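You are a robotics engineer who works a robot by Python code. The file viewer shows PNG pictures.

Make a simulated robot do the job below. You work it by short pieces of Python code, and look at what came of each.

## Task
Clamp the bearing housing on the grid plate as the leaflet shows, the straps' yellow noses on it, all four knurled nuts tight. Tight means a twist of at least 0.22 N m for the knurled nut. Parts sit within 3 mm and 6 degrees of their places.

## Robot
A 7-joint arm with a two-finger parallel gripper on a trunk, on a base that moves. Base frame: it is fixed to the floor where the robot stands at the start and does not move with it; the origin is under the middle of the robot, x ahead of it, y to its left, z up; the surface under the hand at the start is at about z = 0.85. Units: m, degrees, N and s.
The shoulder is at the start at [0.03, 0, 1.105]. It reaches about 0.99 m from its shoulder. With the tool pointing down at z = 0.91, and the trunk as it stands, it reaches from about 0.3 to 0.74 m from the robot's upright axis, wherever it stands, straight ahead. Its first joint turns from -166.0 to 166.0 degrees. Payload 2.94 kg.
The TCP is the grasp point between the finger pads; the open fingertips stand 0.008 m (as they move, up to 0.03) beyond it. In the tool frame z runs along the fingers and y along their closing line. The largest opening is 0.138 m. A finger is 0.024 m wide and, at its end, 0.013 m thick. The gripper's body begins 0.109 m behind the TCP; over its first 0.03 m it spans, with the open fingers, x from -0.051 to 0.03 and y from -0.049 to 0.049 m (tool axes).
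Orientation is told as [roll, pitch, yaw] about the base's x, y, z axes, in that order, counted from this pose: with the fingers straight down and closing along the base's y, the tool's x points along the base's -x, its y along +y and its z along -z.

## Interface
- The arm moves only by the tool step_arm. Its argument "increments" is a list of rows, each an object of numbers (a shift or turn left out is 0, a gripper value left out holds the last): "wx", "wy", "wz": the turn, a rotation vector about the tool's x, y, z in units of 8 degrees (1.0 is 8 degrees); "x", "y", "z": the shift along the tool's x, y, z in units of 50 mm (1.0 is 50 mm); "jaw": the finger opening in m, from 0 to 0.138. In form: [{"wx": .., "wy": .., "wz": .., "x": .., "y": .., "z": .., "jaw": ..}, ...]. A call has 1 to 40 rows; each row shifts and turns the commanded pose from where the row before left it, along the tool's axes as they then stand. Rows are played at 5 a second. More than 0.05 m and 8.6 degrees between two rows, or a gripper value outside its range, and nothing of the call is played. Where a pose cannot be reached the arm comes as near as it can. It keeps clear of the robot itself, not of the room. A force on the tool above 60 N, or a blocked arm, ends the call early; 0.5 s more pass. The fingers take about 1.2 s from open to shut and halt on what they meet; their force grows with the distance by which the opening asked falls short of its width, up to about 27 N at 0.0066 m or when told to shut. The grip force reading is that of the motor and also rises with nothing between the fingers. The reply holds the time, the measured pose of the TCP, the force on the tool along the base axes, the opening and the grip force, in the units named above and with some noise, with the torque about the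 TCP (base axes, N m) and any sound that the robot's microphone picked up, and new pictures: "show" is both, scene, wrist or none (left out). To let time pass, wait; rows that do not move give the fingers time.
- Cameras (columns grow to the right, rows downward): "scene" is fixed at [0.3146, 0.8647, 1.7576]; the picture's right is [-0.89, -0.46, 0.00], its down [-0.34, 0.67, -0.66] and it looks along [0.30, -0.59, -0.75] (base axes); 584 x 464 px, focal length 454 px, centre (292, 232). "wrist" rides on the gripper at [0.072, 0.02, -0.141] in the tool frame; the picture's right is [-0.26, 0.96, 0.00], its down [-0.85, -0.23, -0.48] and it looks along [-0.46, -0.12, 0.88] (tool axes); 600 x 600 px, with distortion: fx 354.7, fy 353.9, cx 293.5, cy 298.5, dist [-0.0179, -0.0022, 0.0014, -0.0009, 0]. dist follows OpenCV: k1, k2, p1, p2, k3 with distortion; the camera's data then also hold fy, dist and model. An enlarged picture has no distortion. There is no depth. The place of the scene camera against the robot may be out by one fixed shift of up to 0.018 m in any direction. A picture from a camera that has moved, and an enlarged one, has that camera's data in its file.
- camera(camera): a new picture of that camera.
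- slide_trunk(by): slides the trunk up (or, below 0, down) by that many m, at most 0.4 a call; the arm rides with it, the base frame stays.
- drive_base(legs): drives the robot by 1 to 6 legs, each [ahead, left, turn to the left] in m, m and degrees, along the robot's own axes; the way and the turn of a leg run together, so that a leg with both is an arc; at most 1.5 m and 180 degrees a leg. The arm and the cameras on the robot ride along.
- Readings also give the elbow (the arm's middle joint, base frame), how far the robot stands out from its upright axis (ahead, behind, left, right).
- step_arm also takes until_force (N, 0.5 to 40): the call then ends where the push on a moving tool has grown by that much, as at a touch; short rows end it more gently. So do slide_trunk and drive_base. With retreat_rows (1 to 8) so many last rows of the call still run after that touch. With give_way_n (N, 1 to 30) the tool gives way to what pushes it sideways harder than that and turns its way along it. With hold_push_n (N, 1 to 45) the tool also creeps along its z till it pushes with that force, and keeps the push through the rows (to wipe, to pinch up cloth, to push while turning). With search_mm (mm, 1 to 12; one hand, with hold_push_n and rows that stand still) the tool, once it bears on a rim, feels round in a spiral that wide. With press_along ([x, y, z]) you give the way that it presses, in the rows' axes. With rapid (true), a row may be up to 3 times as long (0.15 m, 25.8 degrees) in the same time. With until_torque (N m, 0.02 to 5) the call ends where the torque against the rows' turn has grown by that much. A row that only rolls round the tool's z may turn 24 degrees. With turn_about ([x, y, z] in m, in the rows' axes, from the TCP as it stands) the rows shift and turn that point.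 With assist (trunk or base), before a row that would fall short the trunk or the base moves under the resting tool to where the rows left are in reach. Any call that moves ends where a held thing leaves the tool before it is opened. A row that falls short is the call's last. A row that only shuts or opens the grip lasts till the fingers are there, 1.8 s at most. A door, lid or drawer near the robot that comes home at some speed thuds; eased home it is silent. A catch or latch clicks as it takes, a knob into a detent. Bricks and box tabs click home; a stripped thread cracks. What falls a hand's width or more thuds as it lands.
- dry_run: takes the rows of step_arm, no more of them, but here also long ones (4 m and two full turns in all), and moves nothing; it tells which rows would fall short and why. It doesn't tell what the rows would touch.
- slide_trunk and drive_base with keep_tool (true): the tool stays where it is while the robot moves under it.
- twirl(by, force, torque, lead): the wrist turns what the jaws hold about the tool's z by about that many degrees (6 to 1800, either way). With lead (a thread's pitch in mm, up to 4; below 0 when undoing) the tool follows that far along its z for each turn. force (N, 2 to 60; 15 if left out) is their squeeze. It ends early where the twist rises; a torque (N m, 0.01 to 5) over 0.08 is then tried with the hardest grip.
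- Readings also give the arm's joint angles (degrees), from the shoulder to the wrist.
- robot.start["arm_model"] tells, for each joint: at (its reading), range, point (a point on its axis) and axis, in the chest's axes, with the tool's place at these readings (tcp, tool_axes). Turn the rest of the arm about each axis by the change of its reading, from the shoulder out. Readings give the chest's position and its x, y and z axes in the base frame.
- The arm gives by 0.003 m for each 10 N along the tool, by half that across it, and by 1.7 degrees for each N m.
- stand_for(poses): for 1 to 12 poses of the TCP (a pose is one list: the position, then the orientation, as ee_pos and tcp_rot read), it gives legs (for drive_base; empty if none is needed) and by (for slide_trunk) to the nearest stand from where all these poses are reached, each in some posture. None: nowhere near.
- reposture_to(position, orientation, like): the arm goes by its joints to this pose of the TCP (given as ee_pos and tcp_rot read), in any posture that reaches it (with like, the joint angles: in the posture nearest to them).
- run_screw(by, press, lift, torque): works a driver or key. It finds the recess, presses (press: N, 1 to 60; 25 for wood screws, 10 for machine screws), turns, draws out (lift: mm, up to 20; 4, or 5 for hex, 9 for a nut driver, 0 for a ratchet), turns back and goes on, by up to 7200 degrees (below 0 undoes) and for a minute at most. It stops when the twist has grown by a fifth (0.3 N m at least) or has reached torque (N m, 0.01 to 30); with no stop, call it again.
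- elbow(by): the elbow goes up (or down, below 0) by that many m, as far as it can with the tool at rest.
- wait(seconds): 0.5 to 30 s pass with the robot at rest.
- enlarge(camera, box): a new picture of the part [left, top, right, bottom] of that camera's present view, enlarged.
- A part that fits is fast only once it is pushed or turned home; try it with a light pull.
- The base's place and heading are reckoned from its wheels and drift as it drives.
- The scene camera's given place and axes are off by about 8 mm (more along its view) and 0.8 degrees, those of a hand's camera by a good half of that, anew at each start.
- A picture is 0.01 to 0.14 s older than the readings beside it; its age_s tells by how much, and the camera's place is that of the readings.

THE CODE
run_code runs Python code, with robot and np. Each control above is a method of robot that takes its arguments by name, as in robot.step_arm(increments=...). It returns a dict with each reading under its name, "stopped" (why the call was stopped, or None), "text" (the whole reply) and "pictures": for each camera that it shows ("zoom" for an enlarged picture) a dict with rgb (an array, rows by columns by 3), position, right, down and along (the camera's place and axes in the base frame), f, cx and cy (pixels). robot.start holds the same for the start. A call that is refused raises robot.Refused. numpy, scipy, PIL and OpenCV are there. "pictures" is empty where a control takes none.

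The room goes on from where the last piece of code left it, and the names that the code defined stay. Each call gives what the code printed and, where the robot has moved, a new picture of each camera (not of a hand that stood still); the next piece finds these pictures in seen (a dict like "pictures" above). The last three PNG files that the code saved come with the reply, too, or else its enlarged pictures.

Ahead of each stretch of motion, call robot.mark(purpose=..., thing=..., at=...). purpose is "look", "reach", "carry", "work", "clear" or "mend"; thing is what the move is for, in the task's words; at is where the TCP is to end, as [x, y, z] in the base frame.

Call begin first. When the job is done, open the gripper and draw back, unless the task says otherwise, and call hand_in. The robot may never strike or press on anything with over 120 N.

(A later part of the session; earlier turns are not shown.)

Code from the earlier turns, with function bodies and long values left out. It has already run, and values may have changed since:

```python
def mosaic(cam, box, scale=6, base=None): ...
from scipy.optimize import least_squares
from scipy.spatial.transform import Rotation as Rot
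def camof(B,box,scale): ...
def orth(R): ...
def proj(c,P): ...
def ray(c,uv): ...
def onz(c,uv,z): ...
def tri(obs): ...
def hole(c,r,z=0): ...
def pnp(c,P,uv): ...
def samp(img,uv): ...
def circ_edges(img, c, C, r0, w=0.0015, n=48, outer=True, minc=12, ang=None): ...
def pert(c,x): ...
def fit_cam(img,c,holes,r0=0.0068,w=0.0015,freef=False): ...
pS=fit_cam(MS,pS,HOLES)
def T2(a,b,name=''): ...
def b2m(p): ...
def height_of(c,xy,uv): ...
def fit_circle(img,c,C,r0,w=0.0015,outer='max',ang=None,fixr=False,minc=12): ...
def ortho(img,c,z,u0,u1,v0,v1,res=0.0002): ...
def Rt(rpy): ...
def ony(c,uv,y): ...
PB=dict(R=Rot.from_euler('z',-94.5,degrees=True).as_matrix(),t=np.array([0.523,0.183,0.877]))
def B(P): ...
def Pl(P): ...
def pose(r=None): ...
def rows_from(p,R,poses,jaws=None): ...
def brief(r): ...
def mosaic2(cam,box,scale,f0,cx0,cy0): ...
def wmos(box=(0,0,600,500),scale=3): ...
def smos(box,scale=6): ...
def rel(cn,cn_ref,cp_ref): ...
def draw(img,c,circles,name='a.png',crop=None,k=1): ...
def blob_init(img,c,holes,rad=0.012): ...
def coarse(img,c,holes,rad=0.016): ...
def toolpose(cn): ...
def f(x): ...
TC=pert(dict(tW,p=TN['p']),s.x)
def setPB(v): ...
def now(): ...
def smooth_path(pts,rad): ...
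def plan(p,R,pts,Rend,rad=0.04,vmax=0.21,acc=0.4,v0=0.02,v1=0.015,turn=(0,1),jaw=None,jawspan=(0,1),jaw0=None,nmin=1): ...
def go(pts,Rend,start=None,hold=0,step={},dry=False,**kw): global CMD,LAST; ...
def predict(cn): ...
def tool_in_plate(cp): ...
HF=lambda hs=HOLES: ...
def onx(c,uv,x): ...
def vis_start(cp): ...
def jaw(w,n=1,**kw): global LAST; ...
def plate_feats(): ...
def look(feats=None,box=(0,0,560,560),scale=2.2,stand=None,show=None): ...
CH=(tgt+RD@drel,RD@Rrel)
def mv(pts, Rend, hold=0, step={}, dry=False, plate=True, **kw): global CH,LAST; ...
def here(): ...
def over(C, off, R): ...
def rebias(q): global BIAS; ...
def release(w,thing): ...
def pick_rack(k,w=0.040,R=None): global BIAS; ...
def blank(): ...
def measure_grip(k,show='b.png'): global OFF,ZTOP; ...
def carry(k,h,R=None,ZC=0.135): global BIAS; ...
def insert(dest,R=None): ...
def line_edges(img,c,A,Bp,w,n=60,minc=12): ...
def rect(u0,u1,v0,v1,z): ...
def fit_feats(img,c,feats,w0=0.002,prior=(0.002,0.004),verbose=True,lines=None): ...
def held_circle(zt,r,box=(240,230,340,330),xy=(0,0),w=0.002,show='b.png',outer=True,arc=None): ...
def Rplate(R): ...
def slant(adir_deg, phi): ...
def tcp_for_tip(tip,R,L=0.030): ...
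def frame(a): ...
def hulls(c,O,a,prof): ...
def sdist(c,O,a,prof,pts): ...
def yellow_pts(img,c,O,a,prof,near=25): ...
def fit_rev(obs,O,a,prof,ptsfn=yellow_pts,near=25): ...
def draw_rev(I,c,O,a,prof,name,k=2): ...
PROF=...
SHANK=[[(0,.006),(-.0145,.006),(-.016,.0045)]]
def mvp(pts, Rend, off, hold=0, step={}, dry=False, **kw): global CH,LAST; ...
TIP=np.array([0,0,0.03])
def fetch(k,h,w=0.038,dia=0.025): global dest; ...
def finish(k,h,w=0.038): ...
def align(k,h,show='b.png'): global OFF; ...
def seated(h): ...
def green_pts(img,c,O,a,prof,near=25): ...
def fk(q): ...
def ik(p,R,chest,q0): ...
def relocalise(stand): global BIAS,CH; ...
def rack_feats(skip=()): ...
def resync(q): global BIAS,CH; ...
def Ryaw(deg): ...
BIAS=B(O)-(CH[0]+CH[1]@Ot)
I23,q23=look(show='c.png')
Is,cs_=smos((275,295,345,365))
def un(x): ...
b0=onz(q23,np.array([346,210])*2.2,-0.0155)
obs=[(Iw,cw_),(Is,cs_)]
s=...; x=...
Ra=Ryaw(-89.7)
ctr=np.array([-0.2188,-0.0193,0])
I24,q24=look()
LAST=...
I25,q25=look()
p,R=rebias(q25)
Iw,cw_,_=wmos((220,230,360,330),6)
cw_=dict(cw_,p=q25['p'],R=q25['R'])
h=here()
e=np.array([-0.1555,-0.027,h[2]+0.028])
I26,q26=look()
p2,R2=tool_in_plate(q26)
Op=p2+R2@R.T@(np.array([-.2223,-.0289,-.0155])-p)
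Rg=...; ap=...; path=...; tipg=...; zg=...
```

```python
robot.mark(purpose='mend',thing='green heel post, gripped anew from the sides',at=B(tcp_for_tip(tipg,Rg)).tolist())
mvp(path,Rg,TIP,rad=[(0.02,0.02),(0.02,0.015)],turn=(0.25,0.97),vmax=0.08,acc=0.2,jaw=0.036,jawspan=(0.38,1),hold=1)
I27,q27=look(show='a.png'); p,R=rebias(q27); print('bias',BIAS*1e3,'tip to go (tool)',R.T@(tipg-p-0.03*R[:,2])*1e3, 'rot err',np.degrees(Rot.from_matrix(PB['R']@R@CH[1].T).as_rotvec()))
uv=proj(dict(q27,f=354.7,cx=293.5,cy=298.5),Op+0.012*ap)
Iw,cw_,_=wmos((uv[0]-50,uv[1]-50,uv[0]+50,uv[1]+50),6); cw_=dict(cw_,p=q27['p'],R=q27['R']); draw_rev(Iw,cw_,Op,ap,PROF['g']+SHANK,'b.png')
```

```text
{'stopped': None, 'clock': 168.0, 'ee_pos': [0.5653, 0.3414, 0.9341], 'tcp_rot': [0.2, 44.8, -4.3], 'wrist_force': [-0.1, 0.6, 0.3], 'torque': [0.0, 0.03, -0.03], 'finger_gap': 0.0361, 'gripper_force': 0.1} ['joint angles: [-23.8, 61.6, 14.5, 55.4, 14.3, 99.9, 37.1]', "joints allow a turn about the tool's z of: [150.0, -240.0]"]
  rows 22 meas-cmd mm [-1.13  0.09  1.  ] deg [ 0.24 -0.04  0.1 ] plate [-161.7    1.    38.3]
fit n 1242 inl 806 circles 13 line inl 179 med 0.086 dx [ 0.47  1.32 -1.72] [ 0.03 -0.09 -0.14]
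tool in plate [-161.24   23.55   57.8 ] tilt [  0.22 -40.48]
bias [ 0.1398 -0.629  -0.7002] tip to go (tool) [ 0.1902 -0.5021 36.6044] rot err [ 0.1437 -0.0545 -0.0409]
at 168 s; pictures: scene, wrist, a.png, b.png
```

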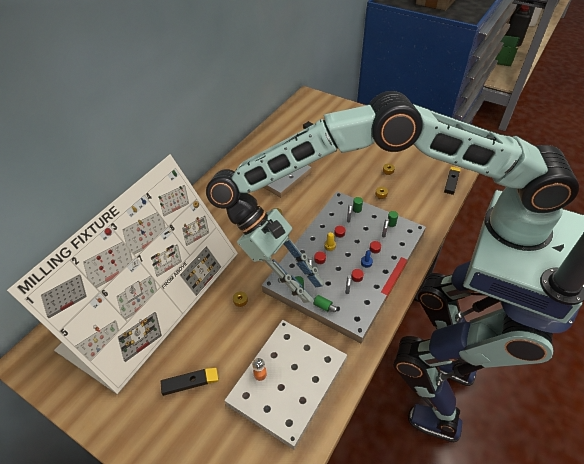

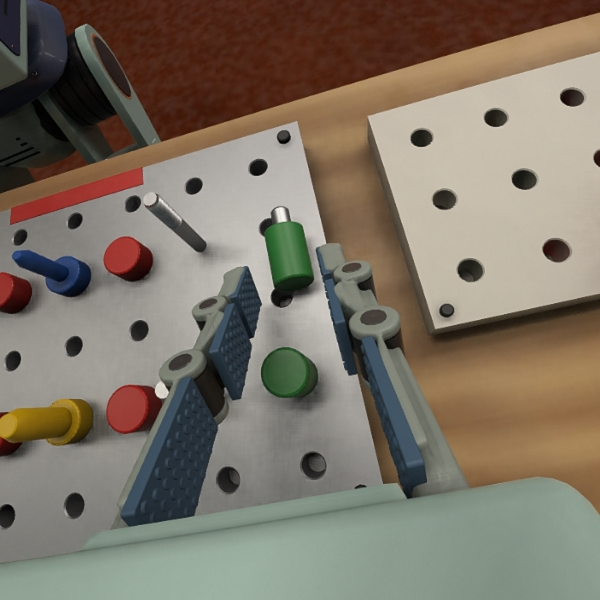

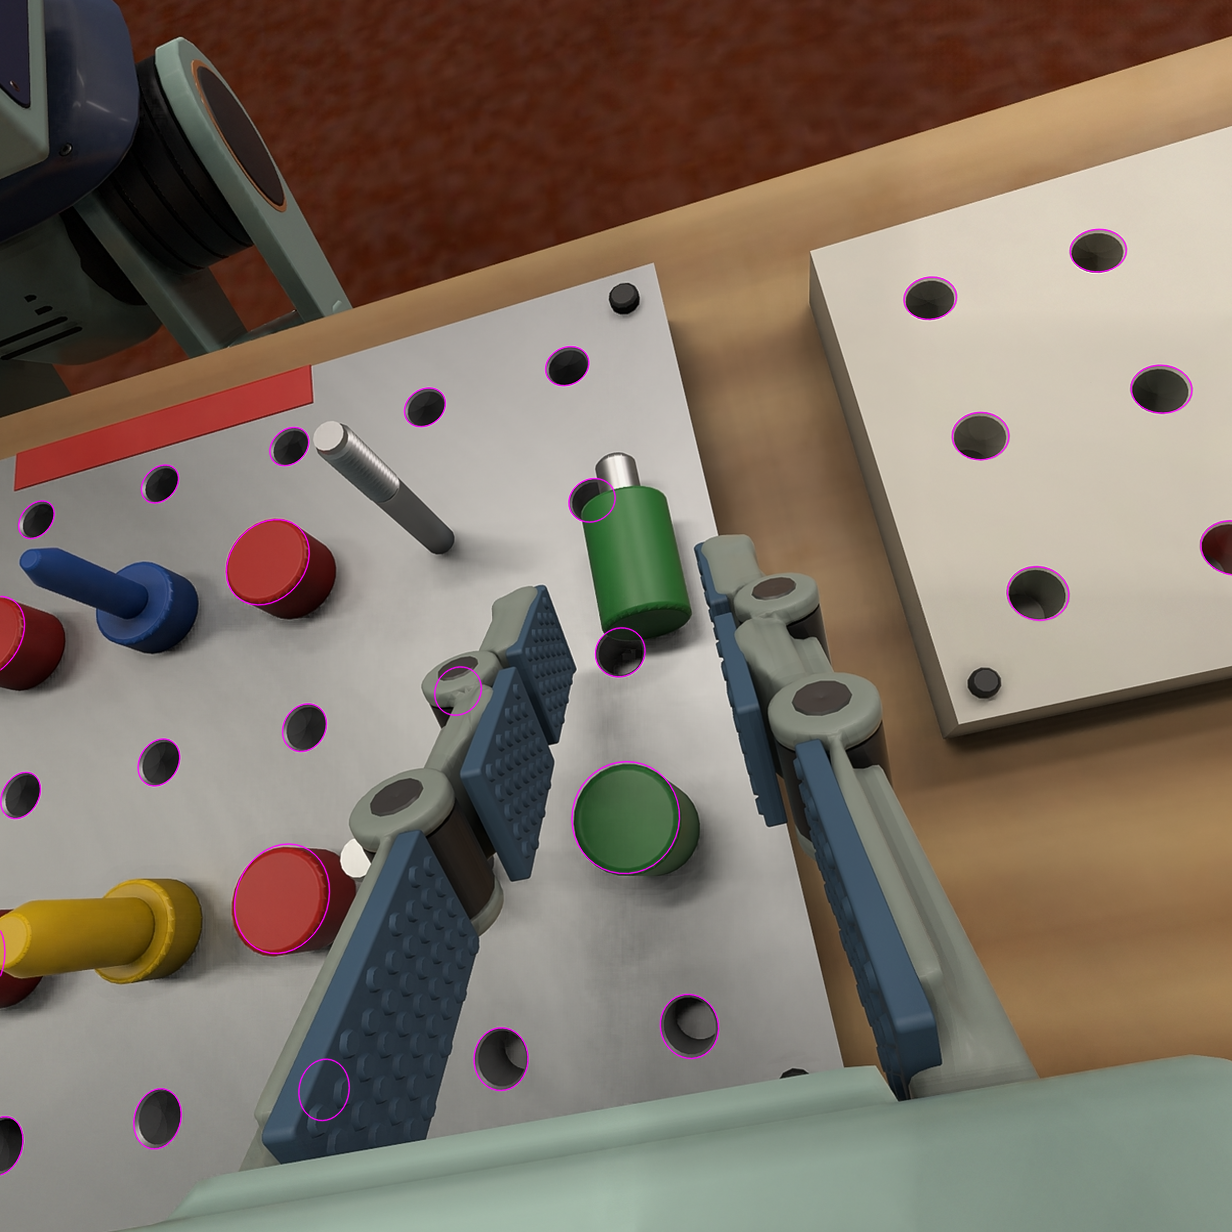

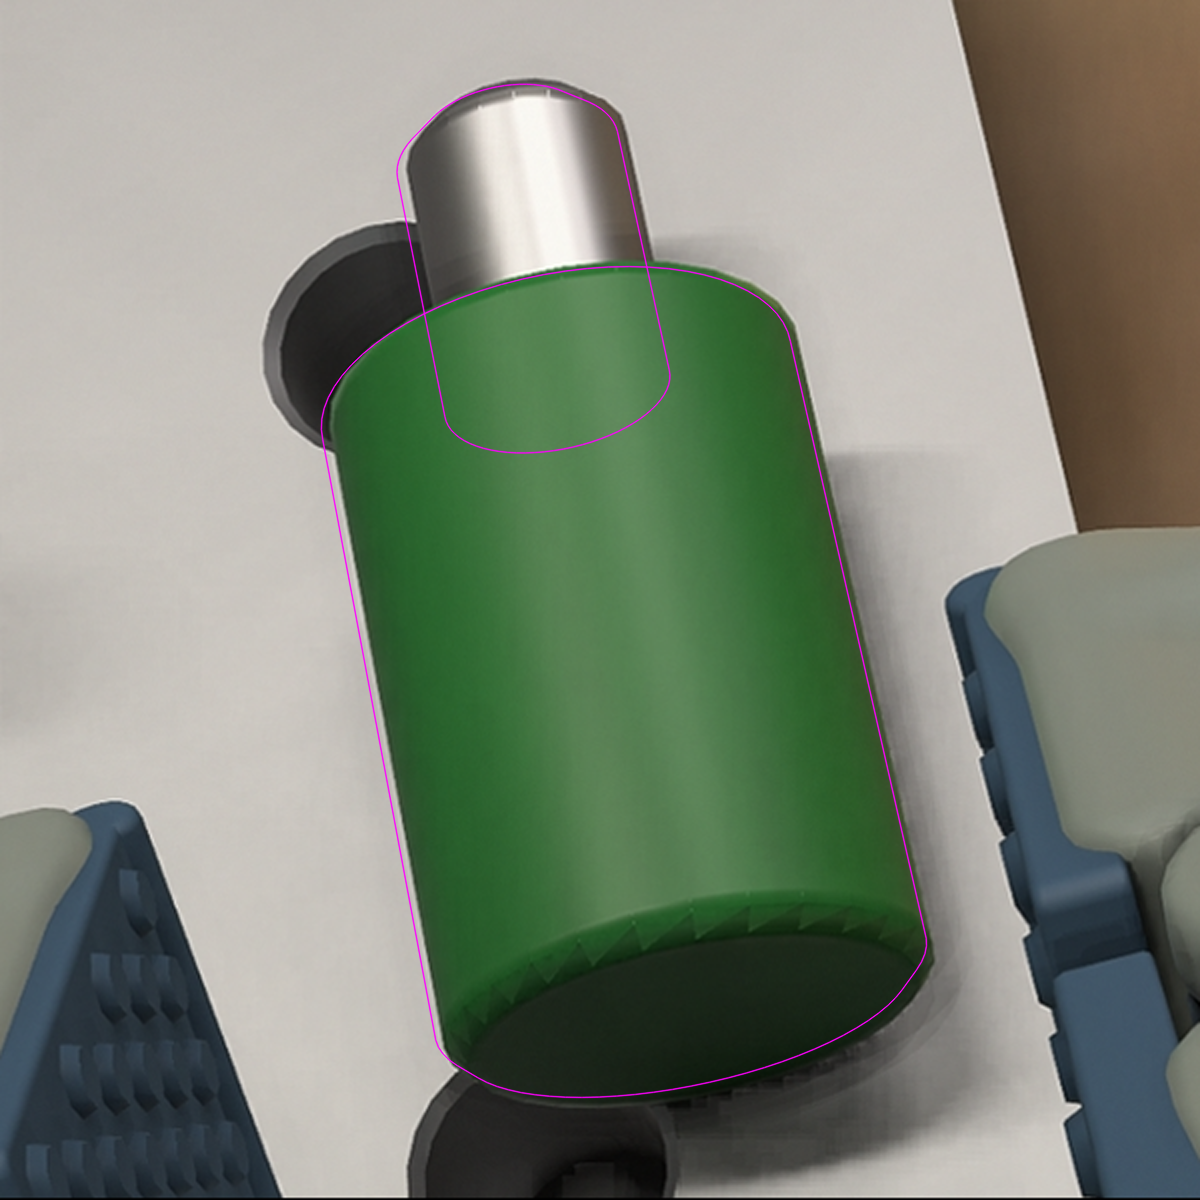

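```python
PROF['g']=[[(0,.0125),(.0345,.0125),(.0355,.0115)]]
Op=Op+[-0.0003,-0.0002,0]; tipg=Op+0.0135*ap; tipg[2]=0.0112
mvp([tipg-0.015*zg,tipg],Rg,TIP,rad=0.005,vmax=0.025,step=dict(until_force=5))
if not LAST['stopped']:
    LAST=robot.step_arm(increments=[dict(jaw=0.028),dict(jaw=0.023),dict(jaw=0.0)]); brief(LAST)
    I28,q28=look(); p,R=rebias(q28)
    Ot=R.T@(Op-p); at=R.T@ap; Ot[1]=-0.00025; print(Ot*1e3,at)
    Iw,cw_,_=wmos((235,215,335,315),6); draw_rev(Iw,dict(cw_,p=TC['p'],R=TC['R']),Ot,at,PROF['g']+SHANK,'c.png')
    Ri=slant(90,45); s0=Pl(CH[0]+CH[1]@TIP+BIAS); e0=hole(1,2,0.027)+PB['R'].T@Ri@(TIP-Ot); print(PB['R'].T@Ri@at)
    path=[[s0[0],s0[1],0.046],[e0[0],e0[1],0.046],e0]
    ps2=mvp(path,Ri,TIP,rad=[(0.025,0.012),(0.012,0.004)],turn=(0.15,0.95),vmax=0.06,acc=0.2,hold=1,nmin=19,dry=True)
    for q,Q in ps2[::2]: print(np.round(Pl(q+Q@TIP+BIAS)*1e3),np.round(Pl(q+Q@(Ot-0.016*at)+BIAS)*1e3))
```

```text
{'stopped': None, 'clock': 170.1, 'ee_pos': [0.5393, 0.3441, 0.909], 'tcp_rot': [0.2, 44.9, -4.4], 'wrist_force': [-0.2, 0.0, -0.1], 'torque': [0.01, 0.04, -0.01], 'finger_gap': 0.0361, 'gripper_force': 0.1} ['joint angles: [-24.1, 59.7, 14.7, 63.8, 14.6, 93.2, 36.2]', "joints allow a turn about the tool's z of: [150.0, -250.0]"]
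  rows 8 meas-cmd mm [ 0.17 -0.9  -0.43] deg [ 0.15 -0.08  0.03] plate [-160.6  -23.8   11.4]
{'stopped': None, 'clock': 171.2, 'ee_pos': [0.5392, 0.344, 0.9089], 'tcp_rot': [0.2, 44.9, -4.4], 'wrist_force': [0.5, 0.6, -0.4], 'torque': [-0.01, 0.01, -0.02], 'finger_gap': 0.0248, 'gripper_force': 26.9} ['mean force: [-0.14, 0.22, -0.13]', 'joint angles: [-24.1, 59.7, 14.7, 63.9, 14.6, 93.2, 36.2]', "joints allow a turn about the tool's z of: [150.0, -250.0]"]
fit n 894 inl 560 circles 9 line inl 150 med 0.091 dx [-0.11  0.49 -0.11] [-0.01 -0.   -0.16]
tool in plate [-160.92   -2.27   32.48] tilt [  0.15 -40.47]
[10.7077 -0.25   38.9121] [-0.7079  0.0024 -0.7064]
[-0.0024  0.0011  1.    ]
20 every row is in reach
[-161.  -23.   13.] [-160.  -53.   14.]
[-161.  -23.   18.] [-160.  -53.   19.]
[-161.  -24.   25.] [-160.  -53.   23.]
[-160.  -24.   32.] [-160.  -53.   23.]
[-160.  -26.   39.] [-159.  -51.   23.]
[-158.  -30.   45.] [-158.  -50.   23.]
[-155.  -36.   46.] [-155.  -51.   20.]
[-153.  -43.   46.] [-152.  -50.   17.]
[-151.  -48.   44.] [-150.  -50.   14.]
[-150.  -49.   41.] [-150.  -50.   11.]
at 171 s; pictures: scene, wrist, c.png
```

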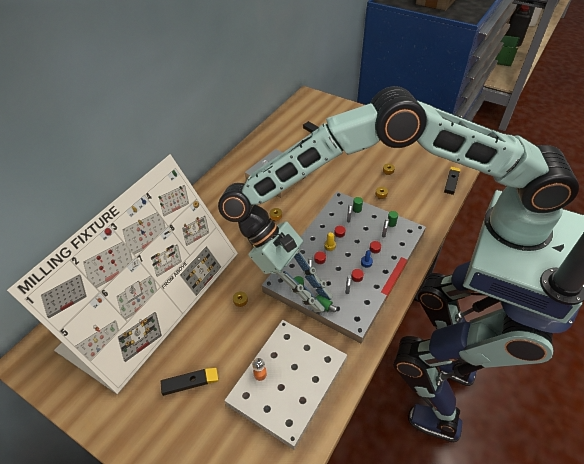

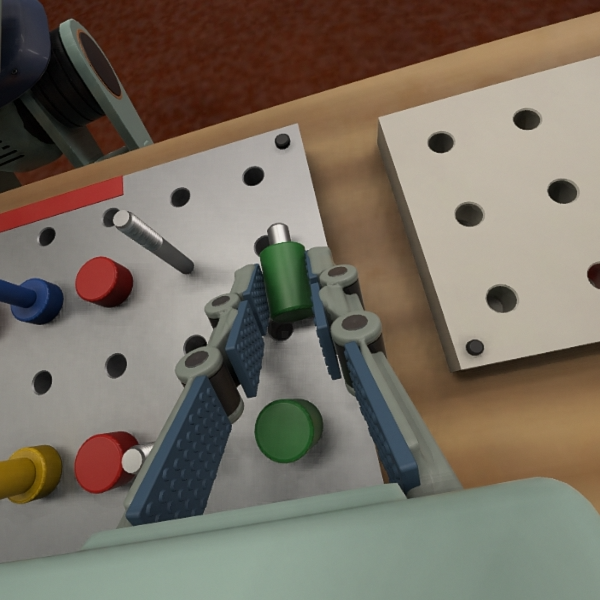

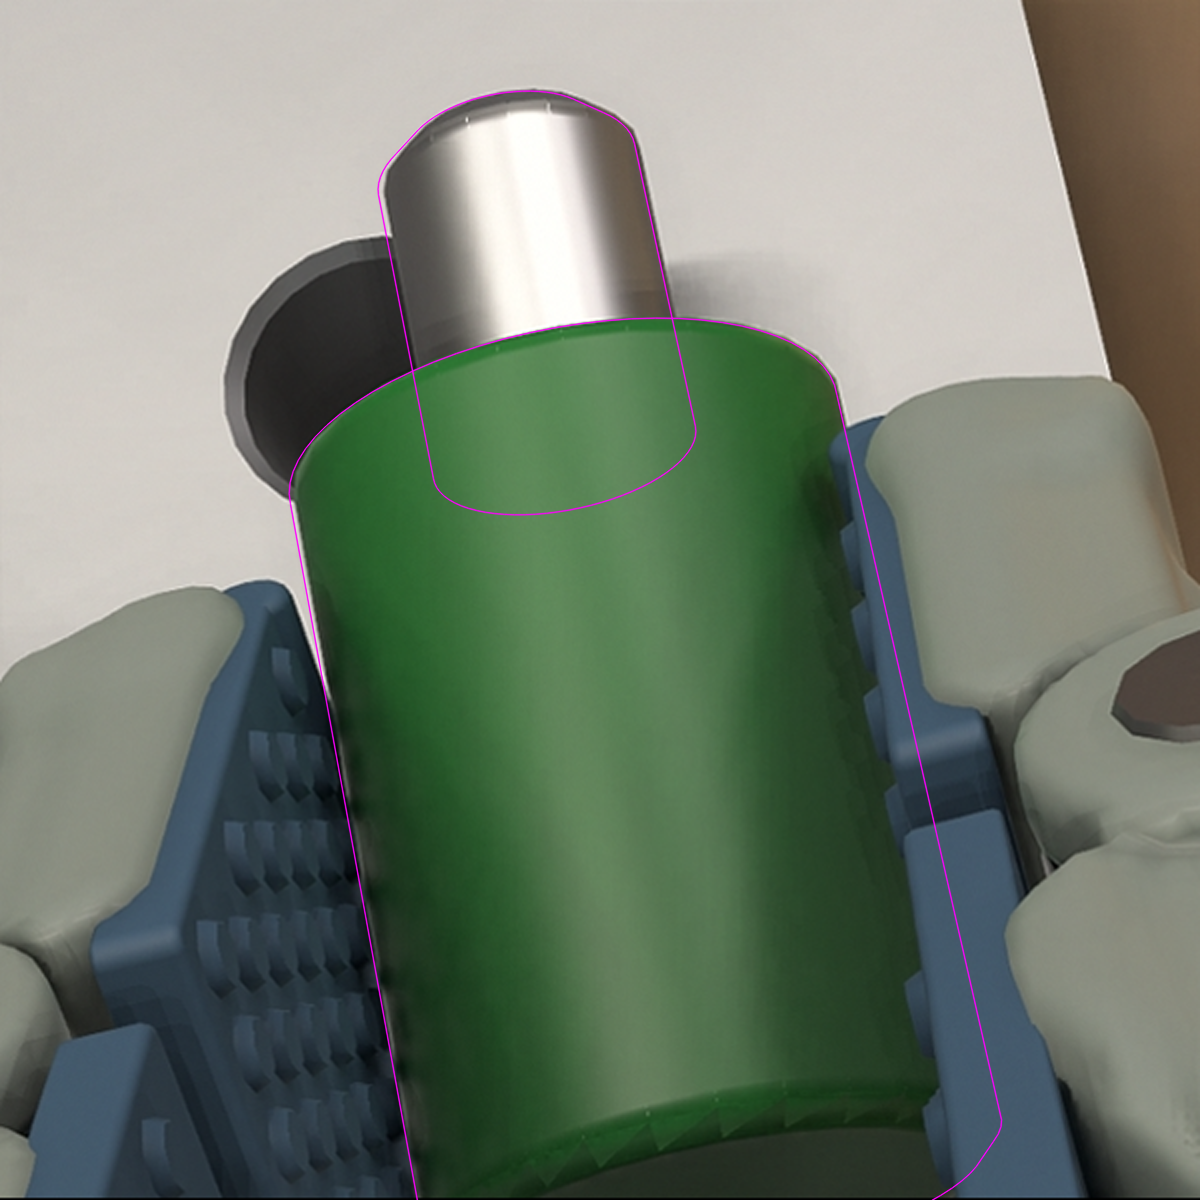

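```python
robot.mark(purpose='mend',thing='green heel post, to its hole',at=B(tcp_for_tip(e0-[0,0,0.027],Ri)).tolist())
mvp(path,Ri,TIP,rad=[(0.025,0.012),(0.012,0.004)],turn=(0.15,0.95),vmax=0.06,acc=0.2,hold=1,nmin=19)
I29,c29,_=wmos((0,0,560,560),2.2)
q29=fit_feats(I29,predict(c29),plate_feats()+rack_feats(),w0=0.004,prior=(0.002,0.0005)); q29=fit_feats(I29,q29,plate_feats()+rack_feats(),w0=0.002,prior=(0.002,0.001))
draw(I29,q29,[f[:2] for f in plate_feats()+rack_feats() if (np.array(f[0])-q29['p'])@q29['R'][:,2]>0.05],'c.png')
p,R=tool_in_plate(q29); O=p+R@Ot; a=R@at; print(O*1e3,a)
Iw,cw_,_=wmos((235,195,335,295),6); cw_=dict(cw_,p=q29['p'],R=q29['R'])
uv=proj(dict(pS,f=453.8,cx=292,cy=232),hole(1,2,0.03)); Is,cs_=smos((uv[0]-35,uv[1]-35,uv[0]+35,uv[1]+35))
draw_rev(Iw,cw_,O,a,PROF['g']+SHANK,'a.png'); draw_rev(Is,cs_,O,a,PROF['g']+SHANK,'b.png',3)
```

```text
{'stopped': 'stopped in row 11: the held thing left the tool; the commanded pose is now the measured one', 'clock': 173.8, 'ee_pos': [0.5195, 0.3431, 0.9456], 'tcp_rot': [0.0, 6.6, -4.8], 'wrist_force': [-0.6, -0.4, -0.2], 'torque': [0.01, -0.07, -0.02], 'finger_gap': 0.0001, 'gripper_force': 19.6} ['joint angles: [-37.4, 29.4, 8.5, 98.5, 1.0, 56.7, 49.1]', "joints allow a turn about the tool's z of: [170.0, -270.0]", 'stopped in row 11: the held thing left the tool; the commanded pose is now the measured one']
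STOPPED stopped in row 11: the held thing left the tool; the commanded pose is now the measured one
  rows 20 meas-cmd mm [ 0.49 -0.71 -0.63] deg [0. 0. 0.] plate [-159.2  -28.9   41.6]
fit n 1267 inl 816 circles 15 line inl 188 med 0.09 dx [-0.18  4.8  -3.41] [-0.08 -0.11 -0.16]
fit n 1265 inl 821 circles 15 line inl 188 med 0.091 dx [-0.  0. -0.] [-0. -0. -0.]
[-158.6366  -36.128    30.5741] [-0.0048  0.7858  0.6185]
at 174 s; pictures: scene, wrist, c.png, a.png, b.png
```

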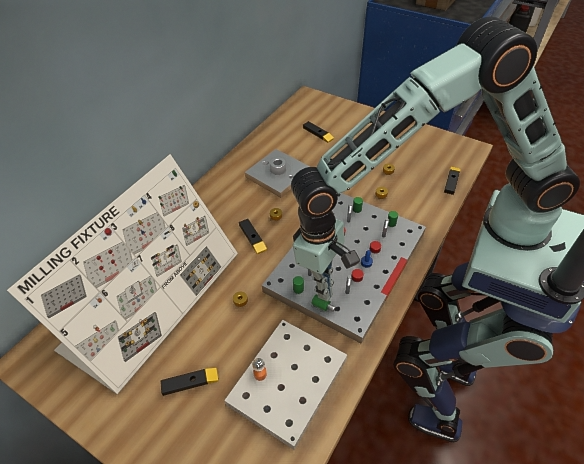

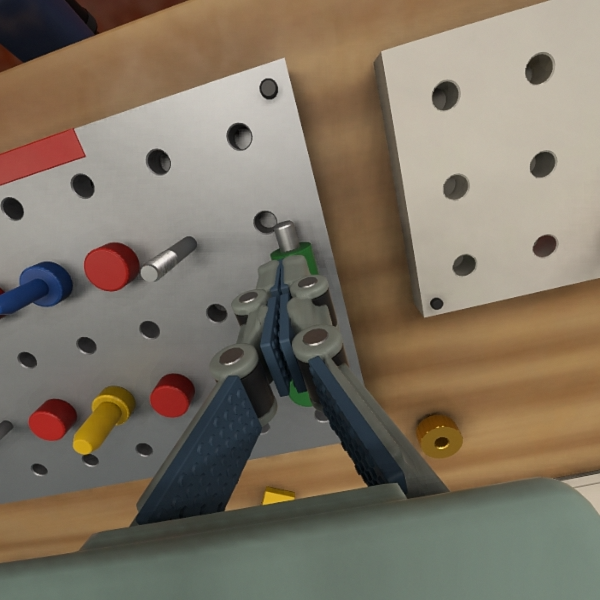

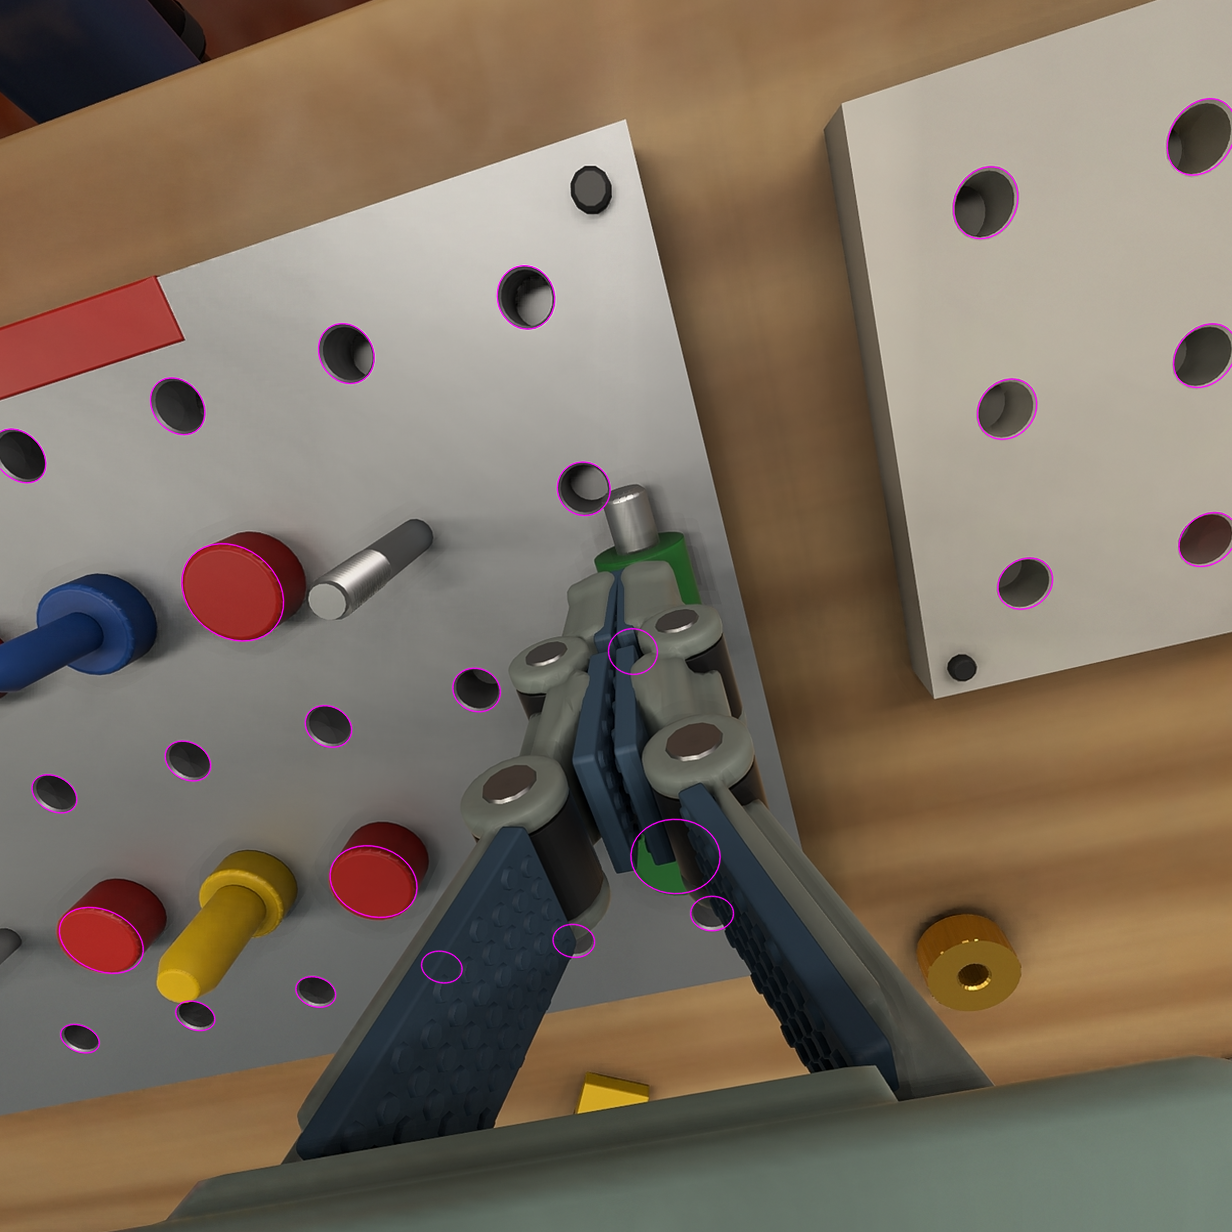

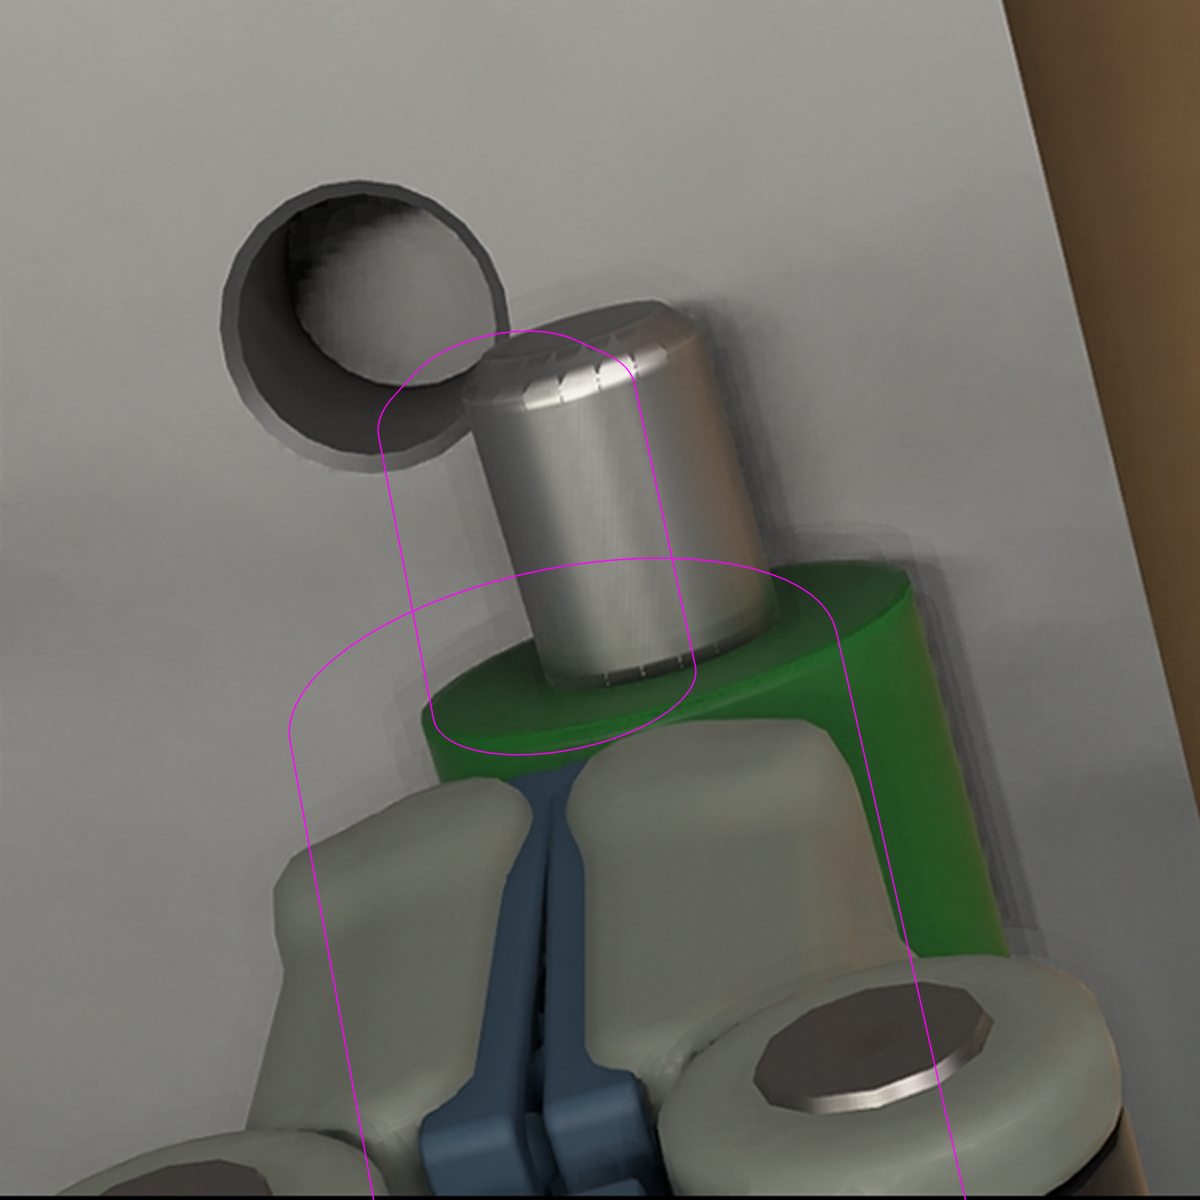

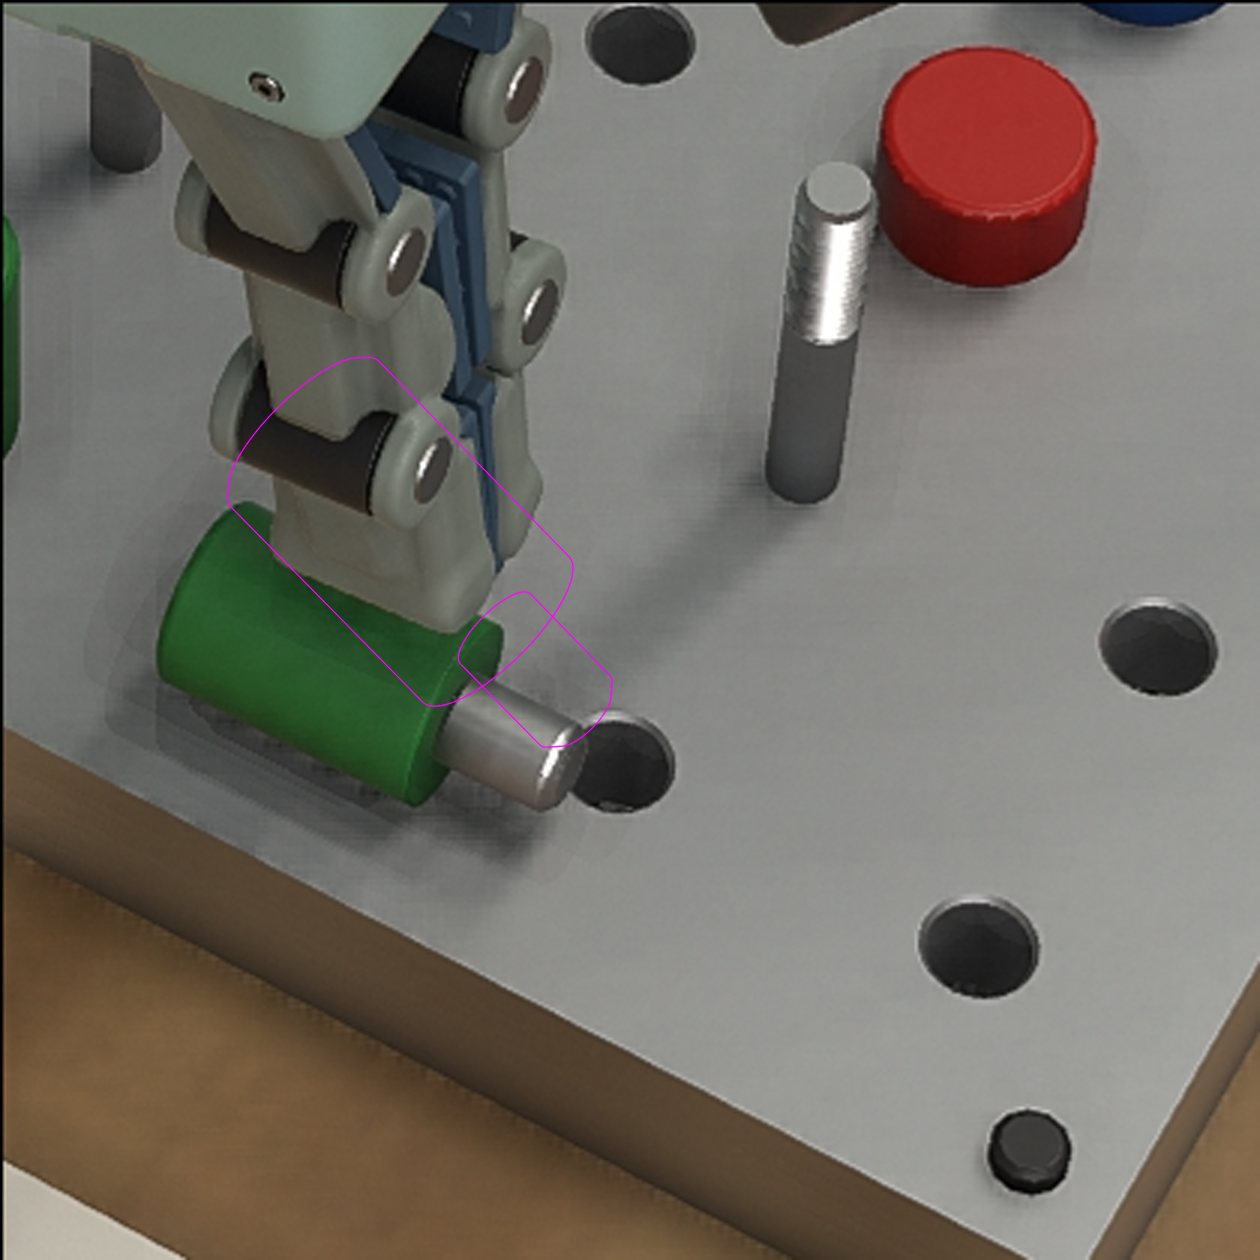

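```python
resync(q29)
def un(x): return np.array([x[0],x[1],0.0125]),-np.array([np.cos(x[2]),np.sin(x[2]),0])
b0=onz(cw_,np.array([665,645])/2,0.0125); print(b0*1e3)
x=np.array([b0[0],b0[1],-np.pi/2]); obs=[(Iw,cw_),(Is,cs_)]
for near in (20,6):
    P=[green_pts(I,c,*un(x),PROF['g'],near if c is cw_ else near/2) for I,c in obs]
    s=least_squares(lambda x:np.concatenate([sdist(c,*un(x),PROF['g'],p_)*np.linalg.norm(b0-c['p'])/c['f']*1e3 for (I,c),p_ in zip(obs,P)]),x,loss='cauchy',f_scale=0.3,x_scale=[1e-3,1e-3,0.02]); x=s.x
Op,ap=un(x); adir=np.degrees(x[2]); print(Op*1e3,adir,np.median(abs(s.fun)))
draw_rev(Iw,cw_,Op,ap,PROF['g']+SHANK,'a.png'); draw_rev(Is,cs_,Op,ap,PROF['g']+SHANK,'b.png',3)
```

```text
[-161.6667  -33.0787   12.5   ]
[-161.4178  -32.7375   12.5   ] -89.78749320776647 0.08079407308295489
at 174 s; pictures: a.png, b.png
```

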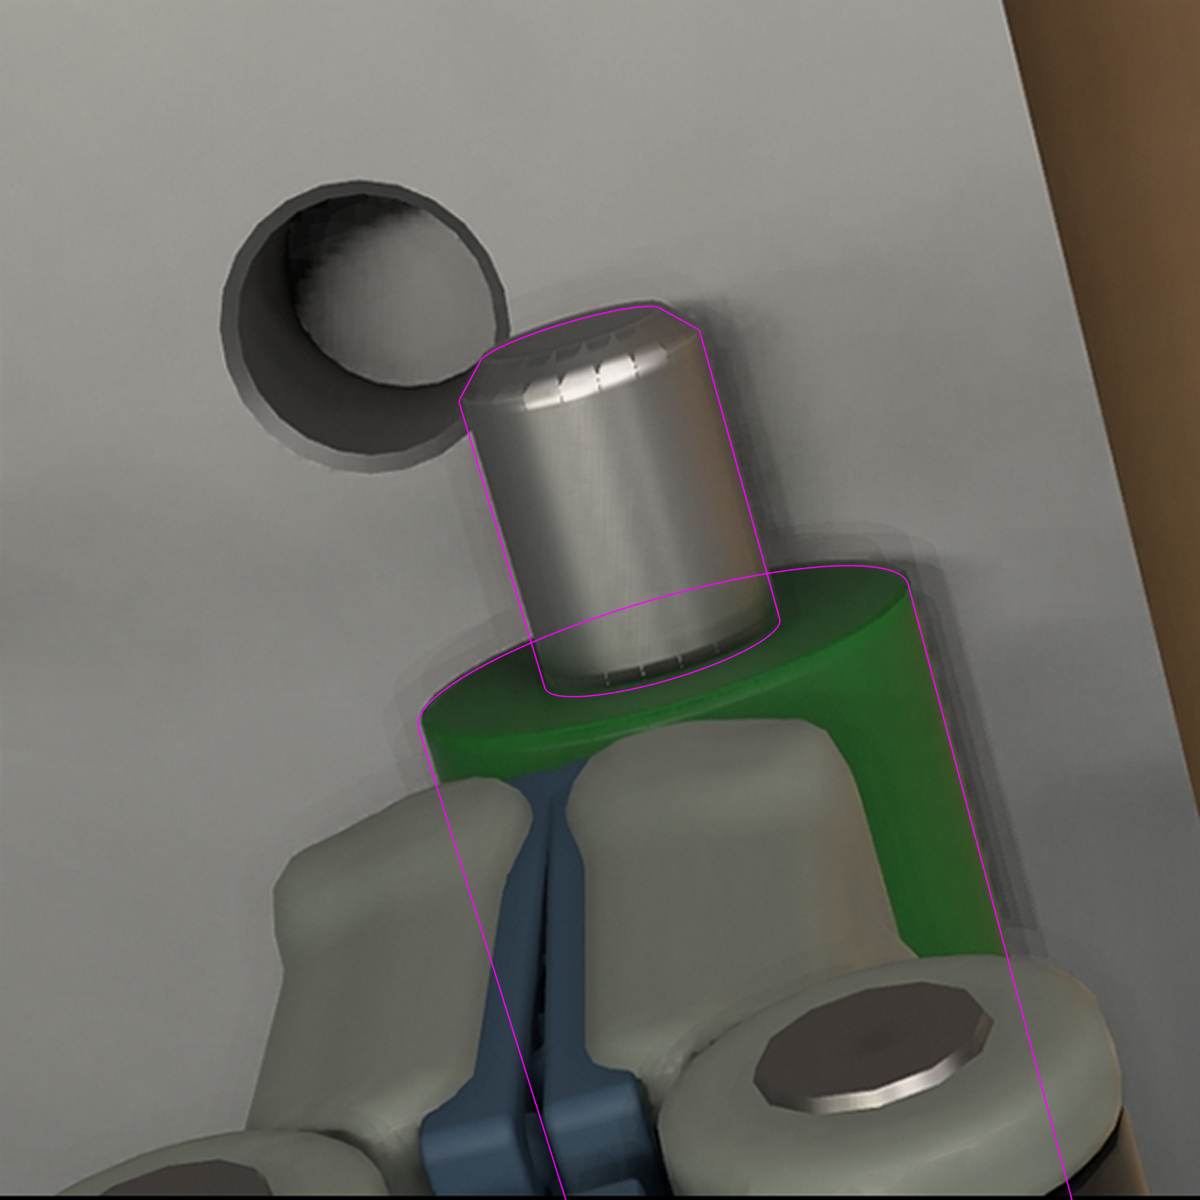

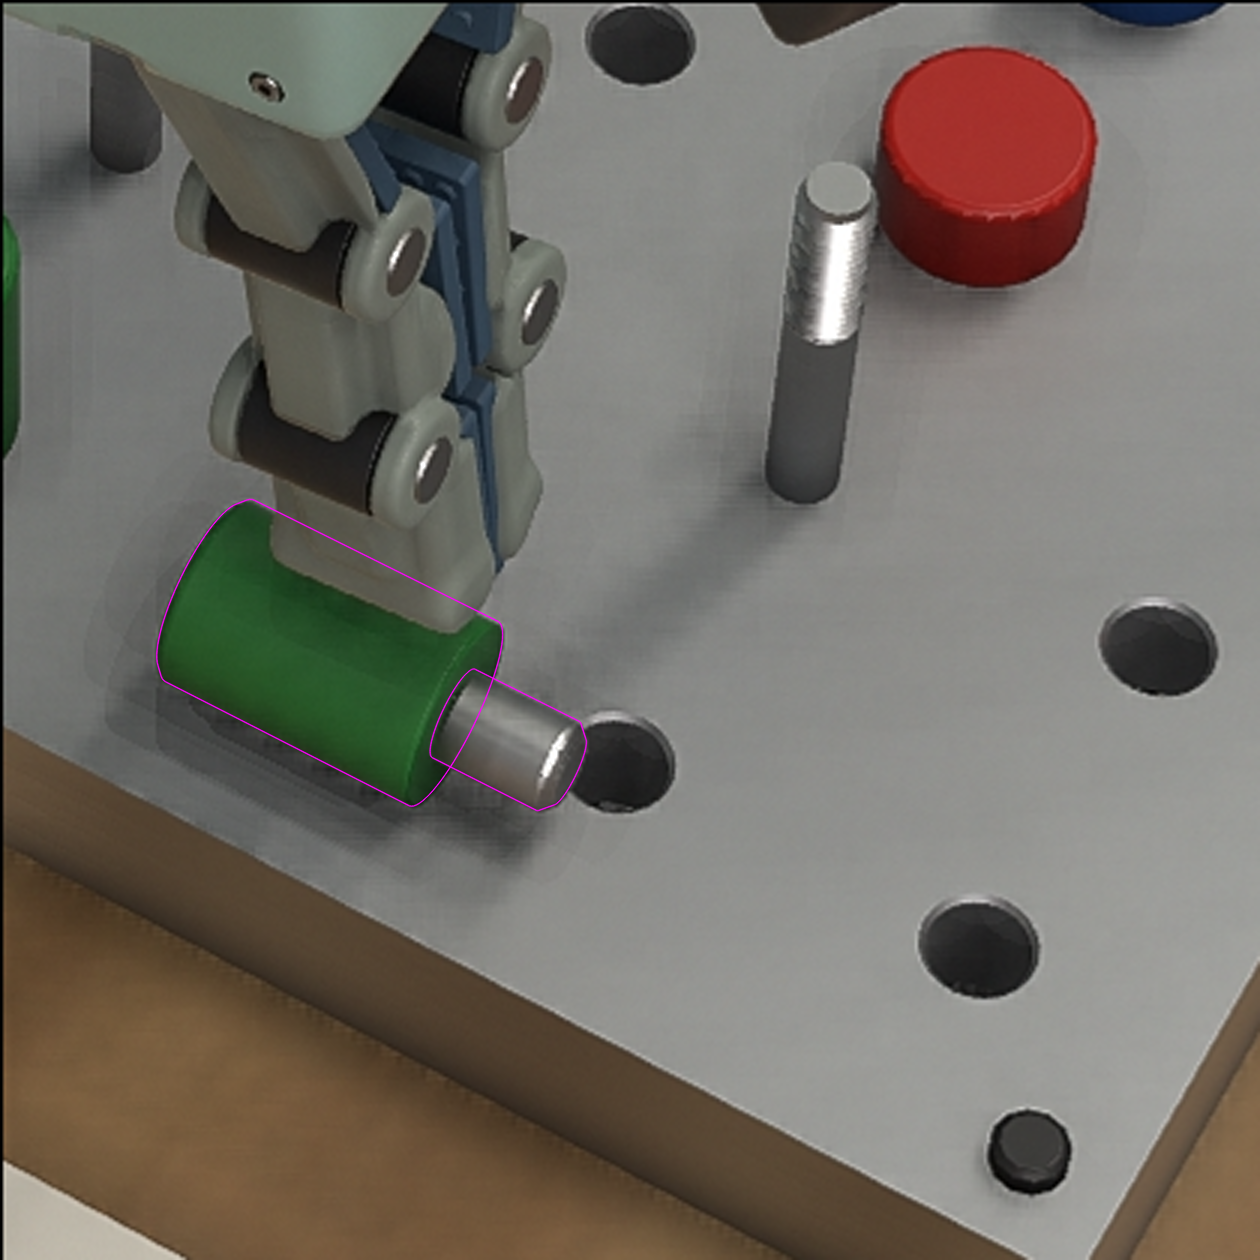

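```python
Op=Op+[0,-0.0002,0]
Rg=slant(adir+180,-45); zg=PB['R'].T@Rg[:,2]; tipg=Op+0.0135*ap; tipg[2]=0.0112
robot.mark(purpose='mend',thing='green heel post, gripped anew from the sides',at=B(tcp_for_tip(tipg,Rg)).tolist())
mvp([tipg-0.02*zg+[0,0,0.02],tipg-0.030*zg+[0,0,0.004]],Rg,TIP,rad=0.01,vmax=0.06,acc=0.2,jaw=0.036,hold=1)
I30,c30,_=wmos((0,0,560,560),2.2); q30=fit_feats(I30,predict(c30),plate_feats()+rack_feats(),w0=0.003); p,R=tool_in_plate(q30)
print('rot err',np.degrees(Rot.from_matrix(PB['R']@R@CH[1].T).as_rotvec()),'tip to go (tool)',R.T@(tipg-p-0.03*R[:,2])*1e3); resync(q30)
mvp([tipg-0.015*zg,tipg],Rg,TIP,rad=0.005,vmax=0.025,turn=(0,0.4),step=dict(until_force=5))
if not LAST['stopped']:
    LAST=robot.step_arm(increments=[dict(jaw=0.028),dict(jaw=0.0210),dict(x=0)]); brief(LAST)
    I28,q28=look(); p,R=rebias(q28)
    Ot=R.T@(Op-p); at=R.T@ap; Ot[1]=-0.00025; print(Ot*1e3,at)
    Iw,cw_,_=wmos((235,215,335,315),6); draw_rev(Iw,dict(cw_,p=TC['p'],R=TC['R']),Ot,at,PROF['g']+SHANK,'c.png')
```

```text
{'stopped': None, 'clock': 175.7, 'ee_pos': [0.5648, 0.3438, 0.9361], 'tcp_rot': [0.4, 44.8, -4.2], 'wrist_force': [-1.1, 0.3, 0.6], 'torque': [0.02, 0.02, -0.01], 'finger_gap': 0.036, 'gripper_force': 0.1} ['joint angles: [-24.1, 60.9, 13.9, 56.3, 15.0, 99.6, 36.9]', "joints allow a turn about the tool's z of: [150.0, -240.0]"]
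  rows 7 meas-cmd mm [-2.41  1.06  3.94] deg [ 0.44 -0.03  0.22] plate [-162.5   -0.7   40.4]
fit n 1265 inl 805 circles 15 line inl 165 med 0.094 dx [ 0.04  0.73 -2.12] [ 0.03 -0.1  -0.07]
rot err [ 0.3374 -0.0484  0.1432] tip to go (tool) [-5.3049 -0.793  32.9208]
{'stopped': None, 'clock': 177.5, 'ee_pos': [0.5431, 0.3427, 0.9092], 'tcp_rot': [-0.2, 44.6, -4.7], 'wrist_force': [-0.1, -0.2, 0.0], 'torque': [-0.02, -0.01, 0.01], 'finger_gap': 0.036, 'gripper_force': 0.0} ['joint angles: [-24.6, 60.1, 13.8, 62.8, 14.9, 93.9, 36.1]', "joints allow a turn about the tool's z of: [150.0, -250.0]"]
  rows 7 meas-cmd mm [-1.58  0.18  0.83] deg [-0.1  -0.33  0.19] plate [-161.4  -20.9   11.9]
{'stopped': None, 'clock': 178.6, 'ee_pos': [0.5431, 0.3427, 0.9093], 'tcp_rot': [-0.2, 44.6, -4.7], 'wrist_force': [-0.3, 0.3, 0.7], 'torque': [0.02, 0.0, 0.01], 'finger_gap': 0.0246, 'gripper_force': 13.1} ['mean force: [0.13, -0.28, 0.01]', 'joint angles: [-24.6, 60.1, 13.8, 62.8, 14.9, 93.9, 36.1]', "joints allow a turn about the tool's z of: [150.0, -250.0]"]
fit n 967 inl 579 circles 10 line inl 134 med 0.106 dx [ 0.57  1.63 -1.14] [-0.06 -0.03 -0.08]
tool in plate [-161.02    1.63   32.25] tilt [  0.3  -40.31]
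[10.666  -0.25   38.3565] [-0.7106 -0.002  -0.7036]
at 179 s; pictures: scene, wrist, c.png
```

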